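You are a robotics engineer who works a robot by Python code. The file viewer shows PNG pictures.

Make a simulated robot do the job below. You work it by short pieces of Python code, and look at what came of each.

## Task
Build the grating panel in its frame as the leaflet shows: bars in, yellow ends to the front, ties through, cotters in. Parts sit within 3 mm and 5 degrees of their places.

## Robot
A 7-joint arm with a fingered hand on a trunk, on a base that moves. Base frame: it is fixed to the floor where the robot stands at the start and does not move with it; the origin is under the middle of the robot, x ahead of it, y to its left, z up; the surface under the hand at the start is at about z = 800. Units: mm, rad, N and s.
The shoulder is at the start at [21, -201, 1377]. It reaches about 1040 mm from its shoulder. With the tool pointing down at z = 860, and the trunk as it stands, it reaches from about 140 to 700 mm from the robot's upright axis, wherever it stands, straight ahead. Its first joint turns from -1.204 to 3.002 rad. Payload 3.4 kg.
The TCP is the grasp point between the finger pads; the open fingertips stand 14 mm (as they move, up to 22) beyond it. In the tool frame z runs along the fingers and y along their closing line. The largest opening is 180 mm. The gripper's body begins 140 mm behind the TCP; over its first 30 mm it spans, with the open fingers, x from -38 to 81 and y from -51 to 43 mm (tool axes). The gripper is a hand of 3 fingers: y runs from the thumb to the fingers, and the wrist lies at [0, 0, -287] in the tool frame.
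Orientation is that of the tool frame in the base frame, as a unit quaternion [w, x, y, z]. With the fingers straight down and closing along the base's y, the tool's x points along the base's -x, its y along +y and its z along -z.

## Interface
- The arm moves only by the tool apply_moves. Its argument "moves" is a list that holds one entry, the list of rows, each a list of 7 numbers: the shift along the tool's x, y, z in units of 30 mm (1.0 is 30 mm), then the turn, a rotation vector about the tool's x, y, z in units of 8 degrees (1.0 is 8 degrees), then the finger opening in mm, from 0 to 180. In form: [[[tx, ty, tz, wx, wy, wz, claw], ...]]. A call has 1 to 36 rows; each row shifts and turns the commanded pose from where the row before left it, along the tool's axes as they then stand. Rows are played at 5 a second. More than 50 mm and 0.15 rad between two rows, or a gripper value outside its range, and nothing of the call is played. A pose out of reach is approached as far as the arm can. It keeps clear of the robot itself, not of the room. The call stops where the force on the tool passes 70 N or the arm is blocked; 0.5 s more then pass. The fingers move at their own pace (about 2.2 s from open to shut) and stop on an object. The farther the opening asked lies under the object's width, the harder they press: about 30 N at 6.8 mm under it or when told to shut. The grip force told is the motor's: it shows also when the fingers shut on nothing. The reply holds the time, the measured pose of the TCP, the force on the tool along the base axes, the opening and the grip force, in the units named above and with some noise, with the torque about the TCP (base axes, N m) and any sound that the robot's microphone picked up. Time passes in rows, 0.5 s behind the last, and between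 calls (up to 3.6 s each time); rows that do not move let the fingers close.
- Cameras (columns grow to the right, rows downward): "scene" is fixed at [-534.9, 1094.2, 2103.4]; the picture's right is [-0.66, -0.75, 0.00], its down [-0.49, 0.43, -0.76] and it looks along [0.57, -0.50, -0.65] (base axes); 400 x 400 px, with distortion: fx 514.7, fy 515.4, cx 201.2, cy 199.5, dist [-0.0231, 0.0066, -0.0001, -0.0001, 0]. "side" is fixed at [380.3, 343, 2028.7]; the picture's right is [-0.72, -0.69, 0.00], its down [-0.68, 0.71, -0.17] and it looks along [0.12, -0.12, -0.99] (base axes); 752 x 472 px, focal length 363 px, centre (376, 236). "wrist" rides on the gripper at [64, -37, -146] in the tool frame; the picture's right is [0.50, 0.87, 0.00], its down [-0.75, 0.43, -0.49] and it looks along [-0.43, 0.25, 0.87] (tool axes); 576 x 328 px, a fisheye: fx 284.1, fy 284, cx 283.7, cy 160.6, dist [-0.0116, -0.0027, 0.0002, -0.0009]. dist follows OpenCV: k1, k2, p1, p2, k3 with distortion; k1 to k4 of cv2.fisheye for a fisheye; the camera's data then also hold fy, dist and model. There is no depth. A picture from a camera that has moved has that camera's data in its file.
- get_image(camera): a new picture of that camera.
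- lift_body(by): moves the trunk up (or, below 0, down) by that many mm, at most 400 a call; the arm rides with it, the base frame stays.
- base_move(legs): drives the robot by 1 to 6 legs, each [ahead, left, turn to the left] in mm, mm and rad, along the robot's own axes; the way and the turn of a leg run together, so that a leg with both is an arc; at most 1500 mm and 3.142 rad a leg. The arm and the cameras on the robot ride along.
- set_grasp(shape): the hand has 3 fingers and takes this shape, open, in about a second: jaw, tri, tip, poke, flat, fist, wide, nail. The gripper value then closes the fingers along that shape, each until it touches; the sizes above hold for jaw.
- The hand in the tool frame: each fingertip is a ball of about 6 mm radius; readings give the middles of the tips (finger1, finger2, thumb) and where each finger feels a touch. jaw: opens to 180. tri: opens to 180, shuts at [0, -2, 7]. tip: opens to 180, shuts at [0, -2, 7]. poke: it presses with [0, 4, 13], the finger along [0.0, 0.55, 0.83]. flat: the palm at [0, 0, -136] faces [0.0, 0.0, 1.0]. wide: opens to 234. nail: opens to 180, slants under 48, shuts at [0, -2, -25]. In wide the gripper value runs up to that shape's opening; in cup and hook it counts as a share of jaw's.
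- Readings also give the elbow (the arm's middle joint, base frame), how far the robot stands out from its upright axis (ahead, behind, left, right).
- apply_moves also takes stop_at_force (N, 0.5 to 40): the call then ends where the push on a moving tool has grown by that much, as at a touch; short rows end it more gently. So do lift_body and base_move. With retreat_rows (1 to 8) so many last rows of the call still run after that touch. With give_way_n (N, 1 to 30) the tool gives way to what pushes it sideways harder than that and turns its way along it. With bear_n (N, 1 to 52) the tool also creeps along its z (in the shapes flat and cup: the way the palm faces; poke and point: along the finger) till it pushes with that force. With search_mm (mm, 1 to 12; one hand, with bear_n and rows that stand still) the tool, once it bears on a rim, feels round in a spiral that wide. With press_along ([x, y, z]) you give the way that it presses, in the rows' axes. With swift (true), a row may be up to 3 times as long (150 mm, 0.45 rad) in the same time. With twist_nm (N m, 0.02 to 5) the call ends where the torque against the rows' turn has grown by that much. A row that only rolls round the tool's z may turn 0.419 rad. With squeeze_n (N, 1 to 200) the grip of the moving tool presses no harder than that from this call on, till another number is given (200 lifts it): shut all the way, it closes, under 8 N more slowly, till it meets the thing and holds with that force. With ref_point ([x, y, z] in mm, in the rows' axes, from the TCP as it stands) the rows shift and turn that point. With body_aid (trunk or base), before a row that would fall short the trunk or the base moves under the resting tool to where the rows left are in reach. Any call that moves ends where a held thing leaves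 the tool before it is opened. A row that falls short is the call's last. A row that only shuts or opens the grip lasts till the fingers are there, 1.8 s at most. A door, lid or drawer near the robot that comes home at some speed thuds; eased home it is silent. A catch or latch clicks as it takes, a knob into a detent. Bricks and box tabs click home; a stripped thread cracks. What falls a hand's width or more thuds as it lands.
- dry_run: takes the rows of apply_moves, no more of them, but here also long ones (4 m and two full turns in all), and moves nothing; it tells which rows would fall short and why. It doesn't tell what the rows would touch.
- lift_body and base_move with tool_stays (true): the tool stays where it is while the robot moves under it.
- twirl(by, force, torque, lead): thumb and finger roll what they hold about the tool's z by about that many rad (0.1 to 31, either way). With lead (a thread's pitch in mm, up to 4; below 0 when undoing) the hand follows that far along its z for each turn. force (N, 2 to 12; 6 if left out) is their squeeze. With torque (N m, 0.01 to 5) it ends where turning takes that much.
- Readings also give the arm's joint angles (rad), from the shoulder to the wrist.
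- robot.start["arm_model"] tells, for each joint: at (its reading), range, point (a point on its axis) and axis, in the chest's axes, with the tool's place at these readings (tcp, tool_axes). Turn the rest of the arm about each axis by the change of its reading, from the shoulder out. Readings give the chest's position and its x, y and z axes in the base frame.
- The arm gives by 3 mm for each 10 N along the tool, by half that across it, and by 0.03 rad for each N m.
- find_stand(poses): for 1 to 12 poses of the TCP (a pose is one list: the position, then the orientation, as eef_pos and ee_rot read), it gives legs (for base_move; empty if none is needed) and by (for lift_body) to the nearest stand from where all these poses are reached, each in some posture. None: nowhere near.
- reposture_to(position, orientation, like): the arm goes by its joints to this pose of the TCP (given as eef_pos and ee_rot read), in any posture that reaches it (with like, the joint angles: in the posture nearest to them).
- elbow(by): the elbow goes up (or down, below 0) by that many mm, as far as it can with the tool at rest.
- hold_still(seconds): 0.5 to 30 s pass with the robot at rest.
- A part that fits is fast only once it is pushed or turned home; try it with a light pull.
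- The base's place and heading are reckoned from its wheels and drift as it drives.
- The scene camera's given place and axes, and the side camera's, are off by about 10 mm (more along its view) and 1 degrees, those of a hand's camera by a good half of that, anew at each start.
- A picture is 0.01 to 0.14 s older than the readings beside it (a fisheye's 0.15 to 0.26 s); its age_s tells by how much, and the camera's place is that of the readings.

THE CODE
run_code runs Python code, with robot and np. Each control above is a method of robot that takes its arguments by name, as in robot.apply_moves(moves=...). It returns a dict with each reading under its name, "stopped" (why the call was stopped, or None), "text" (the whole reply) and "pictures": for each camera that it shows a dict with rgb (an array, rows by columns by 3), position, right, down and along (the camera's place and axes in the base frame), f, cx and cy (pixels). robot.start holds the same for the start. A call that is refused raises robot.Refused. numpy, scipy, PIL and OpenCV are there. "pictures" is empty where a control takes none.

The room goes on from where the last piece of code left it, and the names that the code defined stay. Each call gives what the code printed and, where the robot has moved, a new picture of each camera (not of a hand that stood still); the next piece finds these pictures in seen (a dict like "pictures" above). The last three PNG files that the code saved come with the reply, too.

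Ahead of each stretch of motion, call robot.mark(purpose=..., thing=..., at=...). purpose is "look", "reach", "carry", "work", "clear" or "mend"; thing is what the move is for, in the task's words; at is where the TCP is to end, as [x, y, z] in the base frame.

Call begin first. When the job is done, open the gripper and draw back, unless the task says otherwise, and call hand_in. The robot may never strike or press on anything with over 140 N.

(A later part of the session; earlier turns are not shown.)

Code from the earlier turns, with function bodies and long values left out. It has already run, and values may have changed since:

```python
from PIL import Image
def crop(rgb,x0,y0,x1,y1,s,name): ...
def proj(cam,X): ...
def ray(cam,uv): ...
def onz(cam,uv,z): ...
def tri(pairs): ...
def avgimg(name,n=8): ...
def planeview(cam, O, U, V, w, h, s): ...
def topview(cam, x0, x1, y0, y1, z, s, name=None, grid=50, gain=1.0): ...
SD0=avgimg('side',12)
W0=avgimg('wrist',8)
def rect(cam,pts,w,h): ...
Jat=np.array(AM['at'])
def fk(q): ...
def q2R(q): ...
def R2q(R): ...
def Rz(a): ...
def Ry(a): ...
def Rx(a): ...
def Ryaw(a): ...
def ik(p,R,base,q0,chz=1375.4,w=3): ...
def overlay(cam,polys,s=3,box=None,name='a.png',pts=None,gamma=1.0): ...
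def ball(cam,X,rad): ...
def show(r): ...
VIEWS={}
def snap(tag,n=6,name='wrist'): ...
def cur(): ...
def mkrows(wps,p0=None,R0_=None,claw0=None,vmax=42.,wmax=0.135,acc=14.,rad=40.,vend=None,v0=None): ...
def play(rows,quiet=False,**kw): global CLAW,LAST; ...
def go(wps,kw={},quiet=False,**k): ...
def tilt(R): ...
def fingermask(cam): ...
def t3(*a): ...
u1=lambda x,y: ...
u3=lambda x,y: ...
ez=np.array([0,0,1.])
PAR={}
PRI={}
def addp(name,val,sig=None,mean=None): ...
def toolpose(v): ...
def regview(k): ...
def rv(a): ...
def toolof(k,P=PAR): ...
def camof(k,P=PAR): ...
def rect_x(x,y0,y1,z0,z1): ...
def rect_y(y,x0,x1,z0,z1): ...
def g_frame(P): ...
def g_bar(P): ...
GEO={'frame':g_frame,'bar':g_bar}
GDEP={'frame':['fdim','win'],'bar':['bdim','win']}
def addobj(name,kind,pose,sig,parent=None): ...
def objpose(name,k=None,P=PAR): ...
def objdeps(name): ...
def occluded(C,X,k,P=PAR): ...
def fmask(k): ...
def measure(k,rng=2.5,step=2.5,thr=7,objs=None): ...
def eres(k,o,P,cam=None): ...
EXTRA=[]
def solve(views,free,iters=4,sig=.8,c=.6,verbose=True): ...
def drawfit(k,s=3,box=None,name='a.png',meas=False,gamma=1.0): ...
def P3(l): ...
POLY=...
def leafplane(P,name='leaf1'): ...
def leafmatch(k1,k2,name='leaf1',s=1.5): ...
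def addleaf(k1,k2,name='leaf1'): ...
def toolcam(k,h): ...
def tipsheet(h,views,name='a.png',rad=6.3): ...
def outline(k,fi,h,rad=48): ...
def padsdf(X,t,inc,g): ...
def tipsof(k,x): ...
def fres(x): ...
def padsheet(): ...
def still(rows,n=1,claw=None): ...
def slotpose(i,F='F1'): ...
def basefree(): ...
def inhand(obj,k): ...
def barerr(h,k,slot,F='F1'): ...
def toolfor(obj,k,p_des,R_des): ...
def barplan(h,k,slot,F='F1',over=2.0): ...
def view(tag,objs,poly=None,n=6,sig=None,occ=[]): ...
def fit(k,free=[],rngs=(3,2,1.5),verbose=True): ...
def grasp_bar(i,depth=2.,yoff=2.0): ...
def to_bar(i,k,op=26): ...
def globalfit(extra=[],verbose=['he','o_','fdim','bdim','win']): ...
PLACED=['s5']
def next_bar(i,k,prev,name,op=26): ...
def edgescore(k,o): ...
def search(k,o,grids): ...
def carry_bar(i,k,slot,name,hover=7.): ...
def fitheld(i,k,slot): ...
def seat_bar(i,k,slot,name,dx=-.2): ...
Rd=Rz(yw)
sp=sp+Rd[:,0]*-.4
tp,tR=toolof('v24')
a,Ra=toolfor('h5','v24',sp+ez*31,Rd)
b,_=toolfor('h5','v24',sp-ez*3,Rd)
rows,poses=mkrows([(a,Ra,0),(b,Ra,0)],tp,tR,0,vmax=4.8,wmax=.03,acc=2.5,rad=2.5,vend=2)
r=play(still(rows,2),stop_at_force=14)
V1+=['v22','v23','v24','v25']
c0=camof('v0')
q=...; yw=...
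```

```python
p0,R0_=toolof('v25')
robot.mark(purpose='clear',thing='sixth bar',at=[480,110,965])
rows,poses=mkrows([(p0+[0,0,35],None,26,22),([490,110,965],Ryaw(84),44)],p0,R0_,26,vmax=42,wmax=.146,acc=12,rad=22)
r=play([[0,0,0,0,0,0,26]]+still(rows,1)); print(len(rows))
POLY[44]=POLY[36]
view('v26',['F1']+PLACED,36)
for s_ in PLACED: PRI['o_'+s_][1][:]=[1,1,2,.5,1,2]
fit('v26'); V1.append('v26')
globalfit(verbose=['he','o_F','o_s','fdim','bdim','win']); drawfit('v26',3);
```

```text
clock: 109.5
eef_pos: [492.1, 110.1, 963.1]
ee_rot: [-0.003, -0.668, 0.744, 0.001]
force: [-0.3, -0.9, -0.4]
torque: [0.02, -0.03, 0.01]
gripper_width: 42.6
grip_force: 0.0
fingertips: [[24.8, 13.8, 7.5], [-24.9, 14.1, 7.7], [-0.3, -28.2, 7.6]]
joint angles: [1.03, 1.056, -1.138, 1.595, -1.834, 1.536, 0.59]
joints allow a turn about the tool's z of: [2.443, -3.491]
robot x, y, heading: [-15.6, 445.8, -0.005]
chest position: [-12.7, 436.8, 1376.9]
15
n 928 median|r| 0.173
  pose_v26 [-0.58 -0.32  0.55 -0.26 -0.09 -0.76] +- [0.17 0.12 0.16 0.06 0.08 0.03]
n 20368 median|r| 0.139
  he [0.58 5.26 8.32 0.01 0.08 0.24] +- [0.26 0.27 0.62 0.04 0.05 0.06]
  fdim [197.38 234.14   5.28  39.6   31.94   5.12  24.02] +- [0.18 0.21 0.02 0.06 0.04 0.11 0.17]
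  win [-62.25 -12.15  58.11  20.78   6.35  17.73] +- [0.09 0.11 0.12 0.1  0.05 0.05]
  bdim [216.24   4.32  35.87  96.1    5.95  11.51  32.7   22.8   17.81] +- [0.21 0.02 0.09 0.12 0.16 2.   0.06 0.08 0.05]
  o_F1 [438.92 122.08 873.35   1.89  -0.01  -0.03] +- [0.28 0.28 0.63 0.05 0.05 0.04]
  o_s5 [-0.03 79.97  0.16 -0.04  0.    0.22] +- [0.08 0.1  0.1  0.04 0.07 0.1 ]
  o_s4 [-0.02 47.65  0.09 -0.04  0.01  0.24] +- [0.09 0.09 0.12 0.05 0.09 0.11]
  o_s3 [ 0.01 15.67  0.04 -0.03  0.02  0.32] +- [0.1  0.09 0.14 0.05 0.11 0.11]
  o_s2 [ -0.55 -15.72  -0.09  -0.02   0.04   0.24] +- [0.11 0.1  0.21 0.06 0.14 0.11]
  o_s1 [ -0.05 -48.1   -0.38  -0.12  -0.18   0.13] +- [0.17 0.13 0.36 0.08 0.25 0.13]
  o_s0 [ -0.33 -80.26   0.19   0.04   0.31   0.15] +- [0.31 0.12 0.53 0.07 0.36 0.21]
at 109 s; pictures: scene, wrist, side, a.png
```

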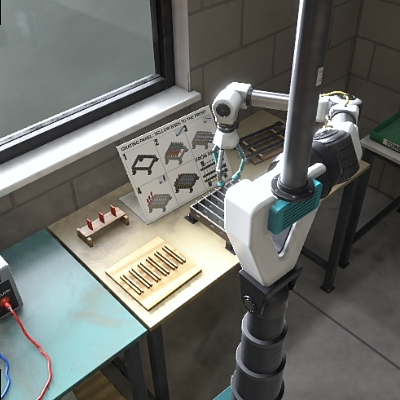

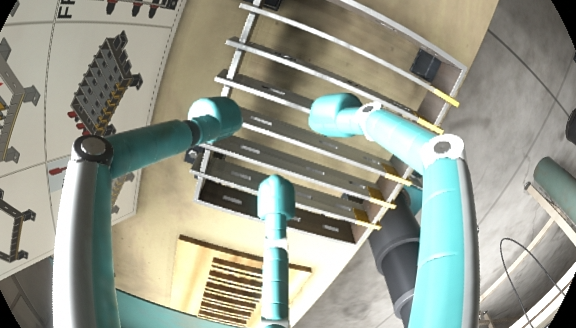

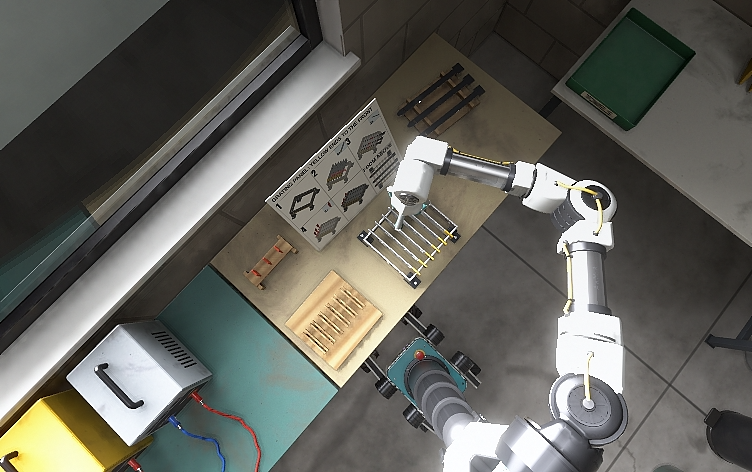

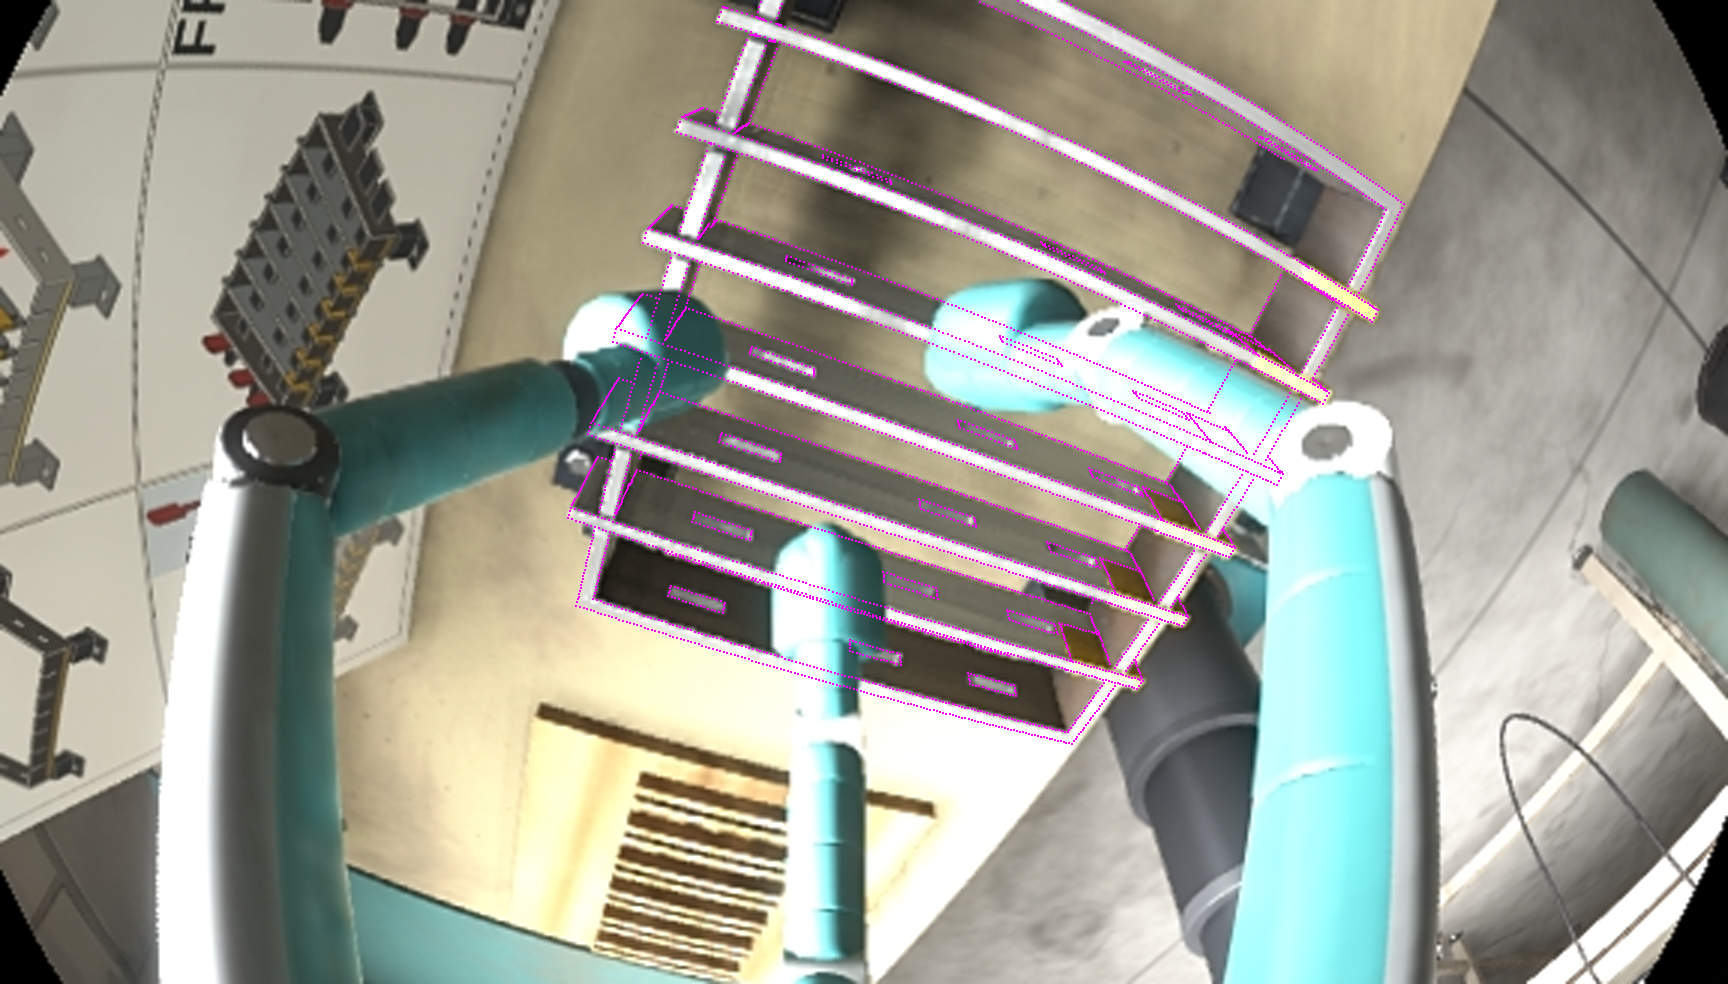

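```python
PRI['pose_v26'][1][:]=[1.5,1.5,1.5,.4,.4,2]
globalfit(verbose=['he','o_F'])
robot.mark(purpose='reach',thing='first tie',at=[598,-356,963])
r=robot.base_move(legs=[[0,-170,0],[108,-296,0]]); LAST=r; show(r)
STAND=2
```

```text
n 20368 median|r| 0.138
  he [0.64 5.15 8.32 0.01 0.05 0.2 ] +- [0.27 0.28 0.62 0.04 0.05 0.06]
  o_F1 [438.98 121.99 873.32   1.9   -0.03  -0.04] +- [0.3  0.3  0.63 0.06 0.05 0.04]
clock: 113.4
eef_pos: [598.8, -358.1, 963.3]
ee_rot: [-0.002, -0.668, 0.744, 0.001]
force: [0.4, 0.1, 0.6]
torque: [0.01, -0.02, -0.02]
gripper_width: 42.7
grip_force: 0.0
fingertips: [[24.8, 13.8, 7.5], [-24.9, 14.1, 7.7], [-0.3, -28.2, 7.6]]
joint angles: [1.031, 1.056, -1.138, 1.593, -1.834, 1.536, 0.59]
robot x, y, heading: [90.3, -22.2, -0.008]
chest position: [95.3, -30.2, 1377.0]
at 113 s; pictures: scene, wrist, side
```

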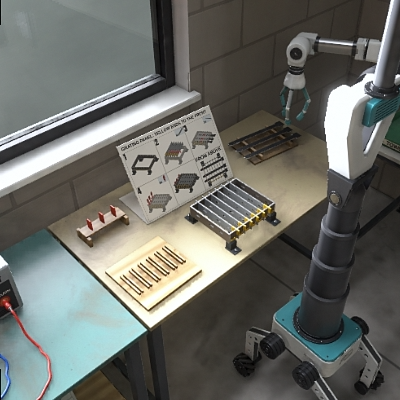

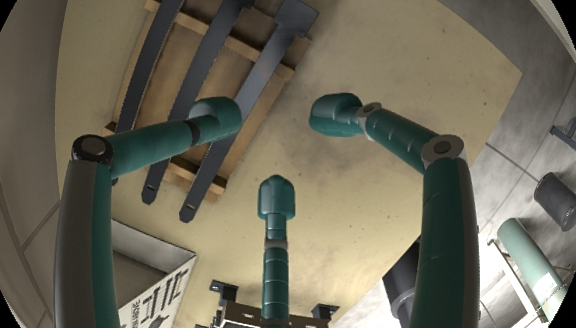

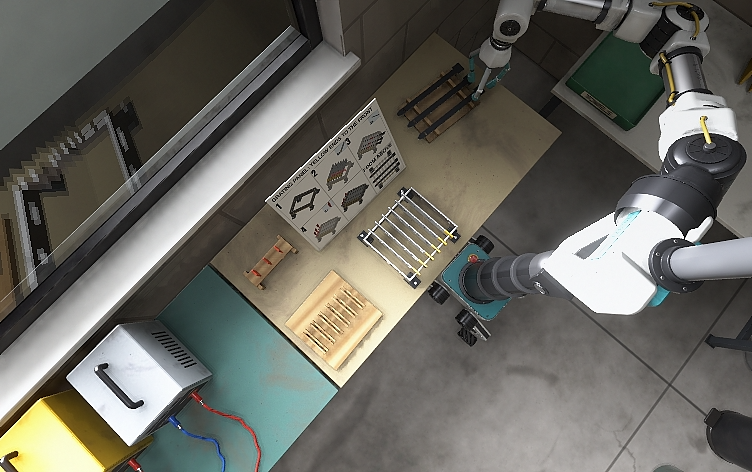

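```python
addp('tdim',[266,28,18,4.5,32,14,7,2.5,237,5.5,11],[5,3,2,1.5,3,4,3,1.5,5,1.5,2]) # shank head w t headw taperL tipw tipt slotx slotw slotl
def g_tie(P):  # origin: shoulder, mid thickness; +x to the tip
    L,hl,w,t,hw,tl,tw,tt,sx,sw,sl=P['tdim']; E=[]
    for s in(-1,1):
        z=s*t/2
        for y in(-1,1):
            E+=[[[0,y*w/2,z],[L-tl,y*w/2,z]],[[L-tl,y*w/2,z],[L,y*tw/2,s*tt/2]],[[-hl,y*hw/2,z],[0,y*hw/2,z]],[[0,y*w/2,z],[0,y*hw/2,z]]]
        E+=[[[-hl,-hw/2,z],[-hl,hw/2,z]],[[L,-tw/2,s*tt/2],[L,tw/2,s*tt/2]]]
    z=t/2; E+=[[[sx-sw/2,-sl/2,z],[sx-sw/2,sl/2,z]],[[sx+sw/2,-sl/2,z],[sx+sw/2,sl/2,z]],[[sx-sw/2,-sl/2,z],[sx+sw/2,-sl/2,z]],[[sx-sw/2,sl/2,z],[sx+sw/2,sl/2,z]]]
    B=[[0,L-tl,-w/2,w/2,-t/2,t/2],[-hl,0,-hw/2,hw/2,-t/2,t/2]]
    for a in(.25,.5,.75,1): B.append([L-tl,L-tl+a*tl,-(w+(tw-w)*a)/2,(w+(tw-w)*a)/2,-(t+(tt-t)*a)/2,(t+(tt-t)*a)/2])
    return np.array(E),np.array(B)
GEO['tie']=g_tie; GDEP['tie']=['tdim']
addobj('F2','frame',PAR['o_F1'].copy(),[100,100,1.5,20,.1,.1])
PL2=[]
for i in range(6):
    addobj('b%d'%i,'bar',PAR['o_s%d'%i].copy()*[1,1,0,1,0,1],[.4,.3,.2,.1,.1,.5],'F2'); PL2.append('b%d'%i)
for i,(x,y) in enumerate([(616.5,-408),(670.5,-414),(726,-420)]): addobj('rt%d'%i,'tie',[x+.7,y,835.7,83.9,0,0],[100,100,20,20,.15,.3])
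RT=['rt0','rt1','rt2']
view('w1',['F2']+PL2+RT,36)
VIEWS['v0']['objs']=['F2']+RT; PRI['pose_v0'][1][:]=[30,30,1,.2,.2,2]
drawfit('w1',3,name='a.png',gamma=.7); drawfit('v0',3,name='b.png',gamma=.7); crop((255*(VIEWS['w1']['rgb']/255.)**.7).astype(np.uint8),130,160,240,235,14,'c.png')
```

```text
at 113 s; pictures: a.png, b.png, c.png
```

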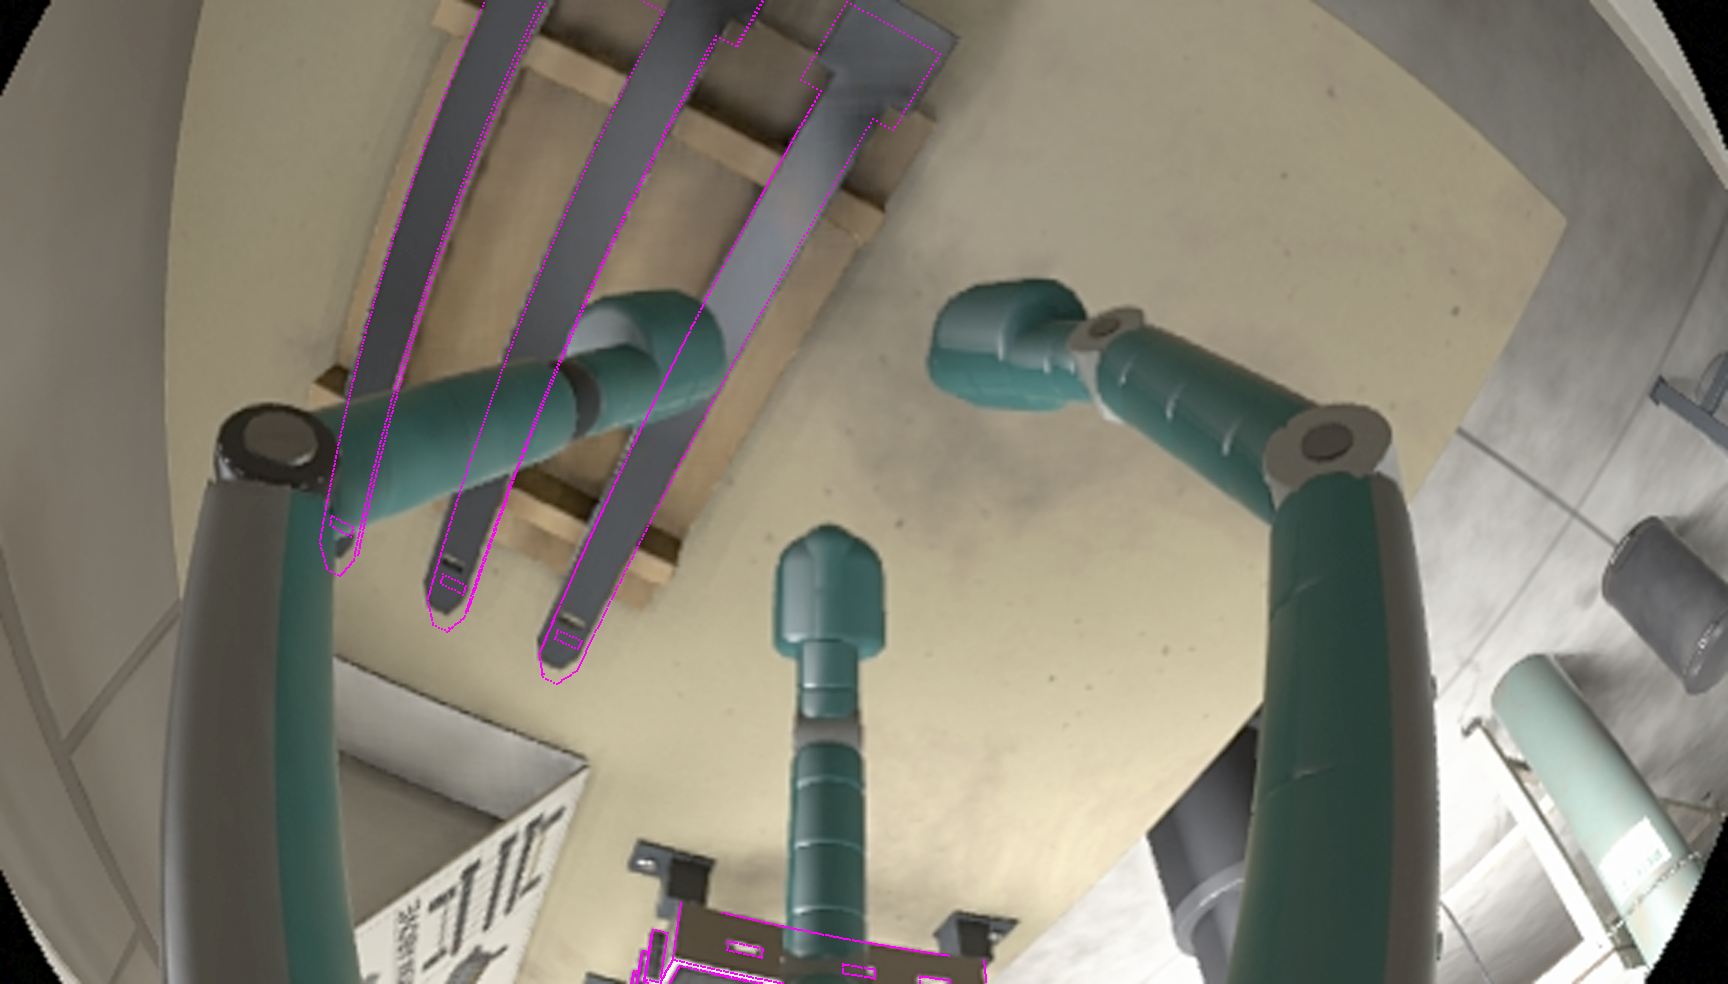

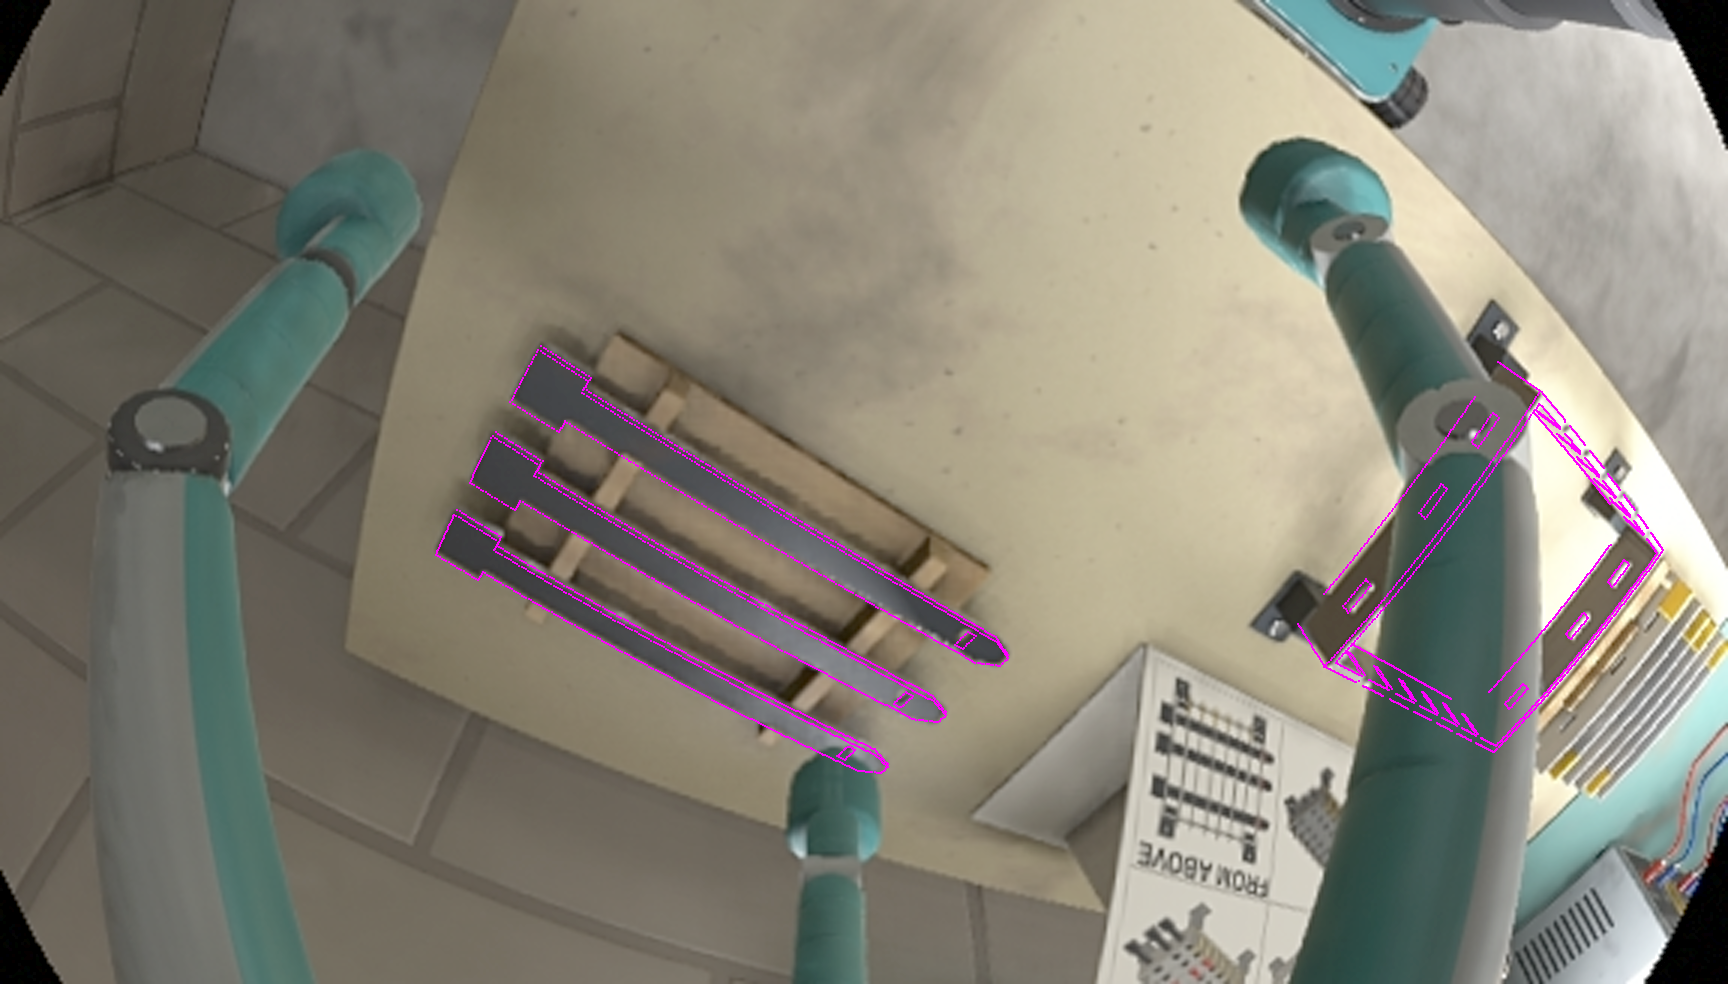

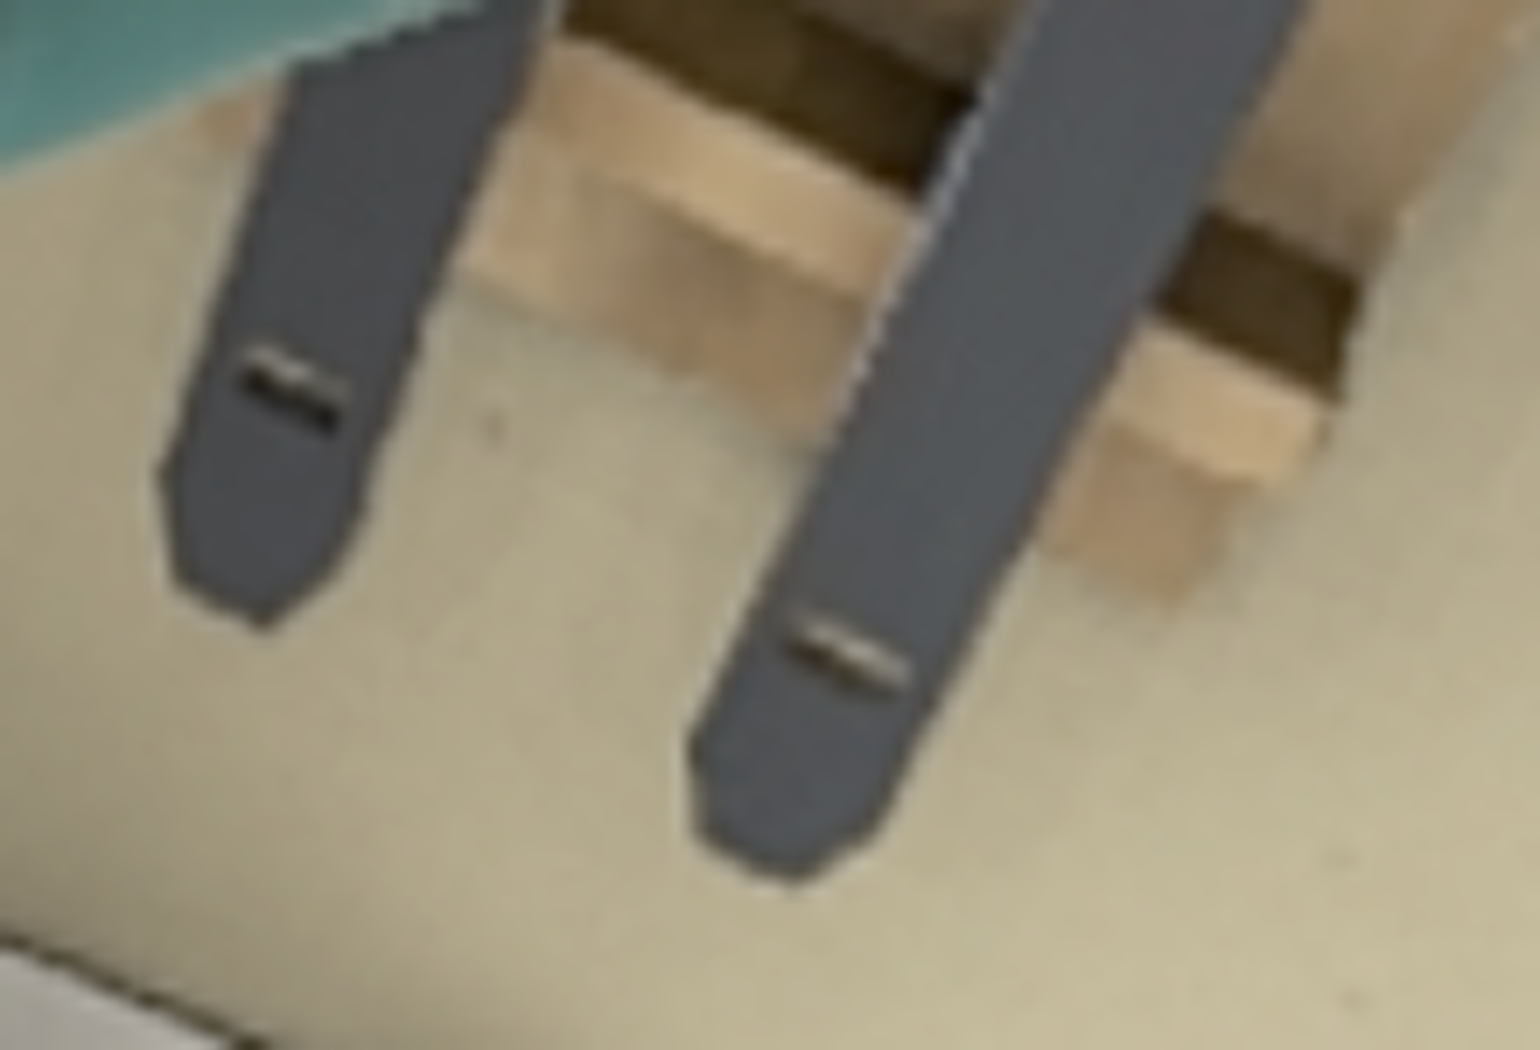

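```python
PAR['tdim'][:]=[266,28,18,4,32,13,8,2.5,237,5.5,11]; PRI['tdim'][0][:]=PAR['tdim']
for o in RT: PAR['o_'+o][:3]+=[-1.2,-7.5,0]
PAR['o_F2'][:2]+=[0,-7]; PAR['pose_v0'][:2]=[-1,-7.5]
for o in RT: search('w1',o,{0:np.arange(-2,2.1,.5),1:np.arange(-4,4.1,1),3:[-.3,0,.3]})
V2=['v0','w1']
def globalfit2(verbose=['he','o_','tdim'],extra=[],fixed=[]):
    fr=['tdim']+['o_'+o for k in V2 for o in VIEWS[k]['objs']]+['pose_'+k for k in V2]+extra
    solve(V2,[f for f in fr if f not in fixed],iters=3,verbose=verbose)
PRI['tdim'][1][:]=.01
for rng in(3.5,2.5):
    for k in V2: measure(k,rng,thr=5)
    globalfit2(False)
PRI['tdim'][1][:]=[5,3,2,1.5,3,4,3,1.5,5,1.5,2]
for rng in(2,1.5,1.5):
    for k in V2: measure(k,rng,thr=5)
    globalfit2(False)
globalfit2(['o_F','o_rt','tdim','pose'])
drawfit('w1',5,(90,0,360,328),name='a.png',gamma=.7,meas=True); drawfit('v0',4,(130,100,570,270),name='b.png',gamma=.7,meas=True);
```

```text
search (np.float64(838.0001864077509), array([ 616. , -414.5,  835.7,   83.6,    0. ,    0. ])) median 680.9592575035288
search (np.float64(673.4571367769196), array([ 671. , -420.5,  835.7,   83.6,    0. ,    0. ])) median 523.0790414366027
search (np.float64(555.0435621656545), array([ 726. , -425.5,  835.7,   83.6,    0. ,    0. ])) median 473.11430992506655
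n 392 median|r| 0.126
  tdim [268.18  29.38  18.95   4.14  33.39  12.18   9.14   2.52 238.9    4.65  11.  ] +- [2.08 0.81 0.61 1.4  0.82 2.57 2.13 1.45 1.84 0.94 2.  ]
  o_F2 [440.35 121.42 873.15   1.44  -0.02  -0.03] +- [1.7  1.78 1.07 0.37 0.1  0.1 ]
  o_rt0 [ 614.63 -413.86  832.1    83.04    0.06    0.  ] +- [0.86 1.04 2.2  0.18 0.14 0.3 ]
  o_rt1 [ 670.64 -420.66  831.44   83.03   -0.01    0.  ] +- [0.98 1.12 2.21 0.21 0.14 0.3 ]
  o_rt2 [ 725.94 -427.49  831.72   83.03   -0.01    0.01] +- [1.38 1.24 2.51 0.27 0.15 0.3 ]
  pose_v0 [-1.95 -4.97 -0.01  0.02 -0.06 -0.46] +- [1.72 1.5  0.83 0.12 0.17 0.22]
  pose_w1 [0.   0.   0.05 0.03 0.02 0.  ] +- [0.7  0.7  0.62 0.13 0.14 0.15]
at 113 s; pictures: a.png, b.png
```

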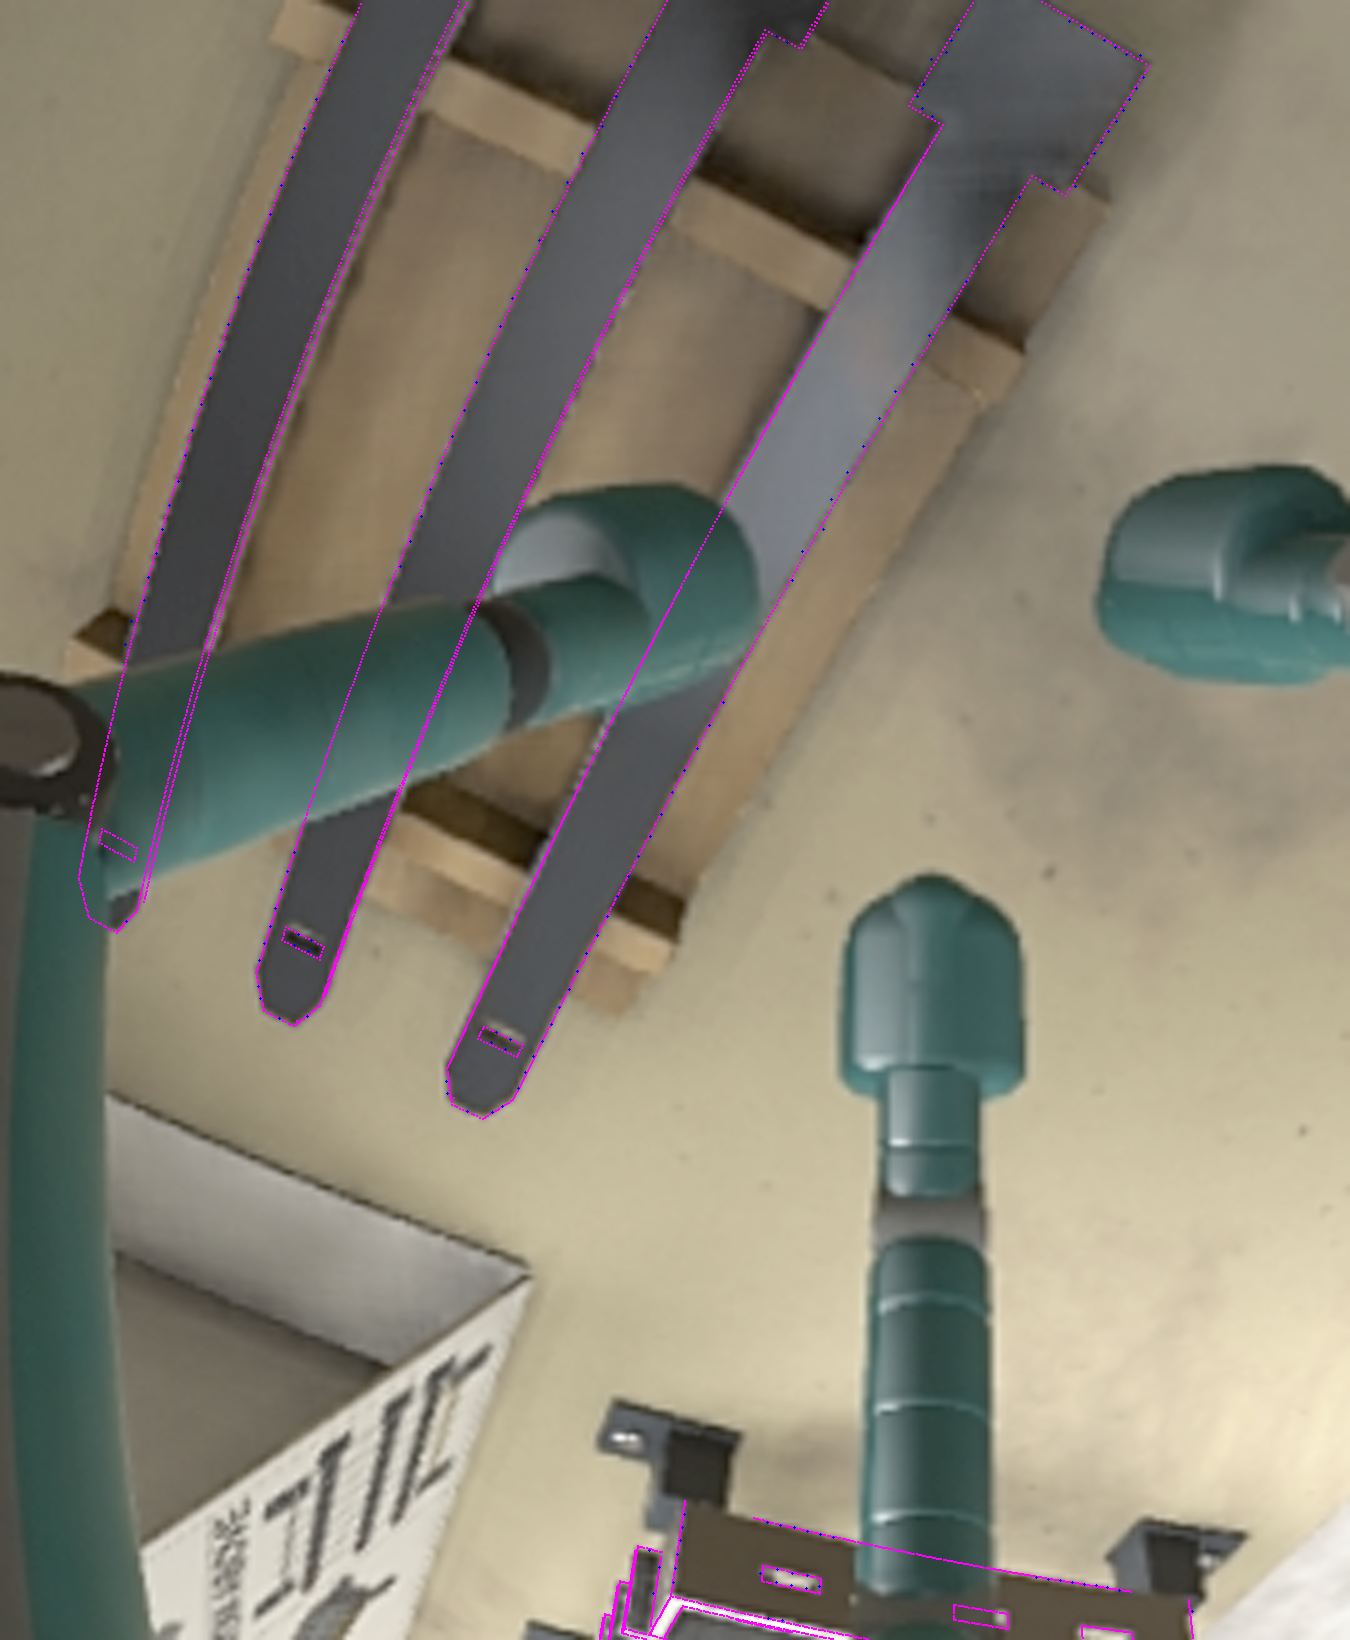

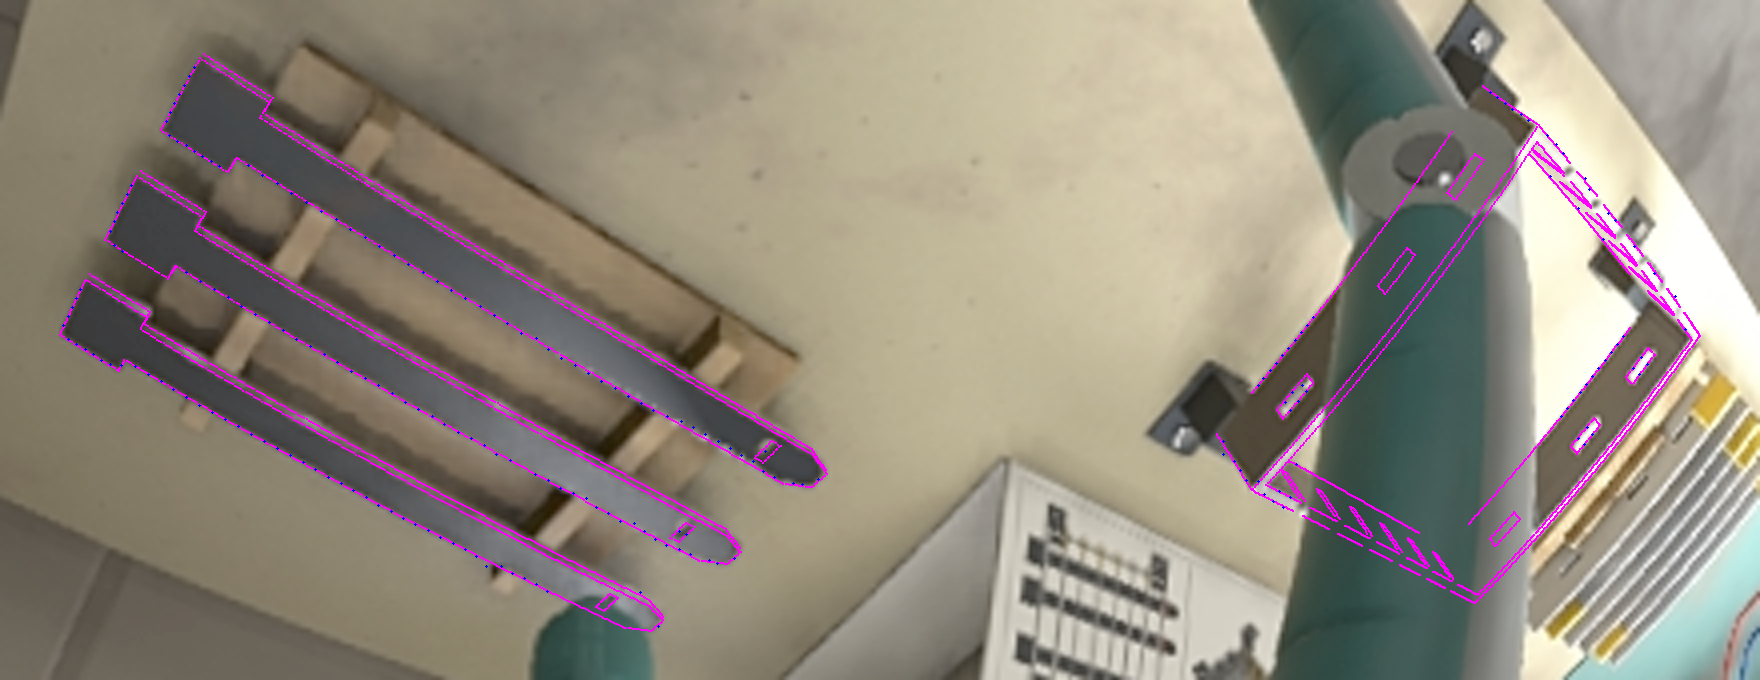

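```python
EXTRA.append((lambda P: np.array([P['o_rt0'][2]-P['o_rt1'][2],P['o_rt2'][2]-P['o_rt1'][2]])/.15,['o_rt0','o_rt1','o_rt2']))
globalfit2(['o_F','o_rt','tdim'])
GX=106.
def grasp_tie(i):
    p,R=objpose('rt%d'%i); Rg=Ryaw(PAR['o_rt%d'%i][3]); return p+R[:,0]*GX+Rg[:,1]*4.7+ez*6.5,Rg
g,Rg=grasp_tie(0); p0,R0_=toolof('w1'); hov=g+ez*24
rows,poses=mkrows([(hov+ez*25,Rg,56),(hov,Rg,56,14)],p0,R0_,44,vmax=32,acc=9,rad=25)
robot.mark(purpose='reach',thing='first tie',at=hov.tolist())
r=play(still(rows,2)); print(len(rows),hov,tilt(cur()[1]))
view('w2',['F2']+PL2+RT,36); V2.append('w2')
for rng in(3,2,1.5):
    measure('w2',rng,thr=5); globalfit2(False)
globalfit2(['o_F','o_rt','tdim','pose'])
drawfit('w2',5,(60,0,400,328),name='a.png',gamma=.7,meas=True);
```

```text
n 392 median|r| 0.122
  tdim [268.2   29.42  19.11   4.1   33.55  12.22   9.14   2.55 238.92   4.62  11.  ] +- [2.07 0.8  0.55 1.4  0.78 2.56 2.12 1.45 1.83 0.94 2.  ]
  o_F2 [440.38 121.44 873.15   1.43  -0.02  -0.03] +- [1.7  1.78 1.07 0.37 0.1  0.1 ]
  o_rt0 [ 614.71 -413.84  831.76   83.04    0.03   -0.  ] +- [0.85 1.04 2.13 0.18 0.13 0.3 ]
  o_rt1 [ 670.42 -420.69  831.75   83.      0.03    0.01] +- [0.93 1.12 2.14 0.21 0.13 0.3 ]
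  o_rt2 [ 725.85 -427.51  831.75   83.02   -0.01    0.  ] +- [1.12 1.23 2.14 0.26 0.14 0.3 ]
clock: 115.5
eef_pos: [622.2, -307.6, 863.2]
ee_rot: [0.0, -0.662, 0.75, 0.001]
force: [0.1, 0.4, -0.6]
mean force: [0.03, -0.35, -0.12]
torque: [-0.03, 0.0, 0.01]
gripper_width: 53.1
grip_force: 0.1
fingertips: [[29.6, 17.4, 7.9], [-29.3, 16.8, 7.7], [0.0, -33.6, 6.9]]
joint angles: [0.939, 0.876, -1.19, 1.428, -1.946, 1.396, 0.625]
joints allow a turn about the tool's z of: [2.443, -3.665]
robot x, y, heading: [90.3, -21.7, -0.008]
chest position: [95.3, -29.3, 1376.8]
8 [ 622.88 -308.05  862.2 ] [82.87 -0.08  0.09]
n 546 median|r| 0.126
  tdim [268.83  29.23  19.67   5.11  33.74  12.71   9.53   3.2  238.44   4.84  10.45] +- [1.79 0.8  0.21 0.5  0.72 1.76 1.42 1.37 1.49 0.75 1.22]
  o_F2 [440.35 121.86 873.75   1.38  -0.02  -0.03] +- [1.36 1.57 0.98 0.35 0.1  0.1 ]
  o_rt0 [ 614.56 -413.27  831.87   83.      0.03    0.03] +- [0.6  0.92 1.47 0.13 0.11 0.3 ]
  o_rt1 [ 669.75 -420.01  831.87   82.97    0.     -0.  ] +- [0.66 0.99 1.47 0.14 0.12 0.3 ]
  o_rt2 [ 725.28 -426.77  831.87   83.07    0.      0.05] +- [0.85 1.11 1.48 0.2  0.14 0.3 ]
  pose_v0 [-1.57 -4.61  0.13  0.06 -0.03 -0.42] +- [1.47 1.25 0.79 0.12 0.14 0.17]
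  pose_w1 [-0.27  0.44  0.26  0.09  0.01  0.  ] +- [0.53 0.61 0.56 0.11 0.12 0.11]
  pose_w2 [ 0.27 -0.44 -0.4  -0.1  -0.03  0.02] +- [0.53 0.61 0.57 0.13 0.14 0.12]
at 116 s; pictures: scene, wrist, side, a.png
```

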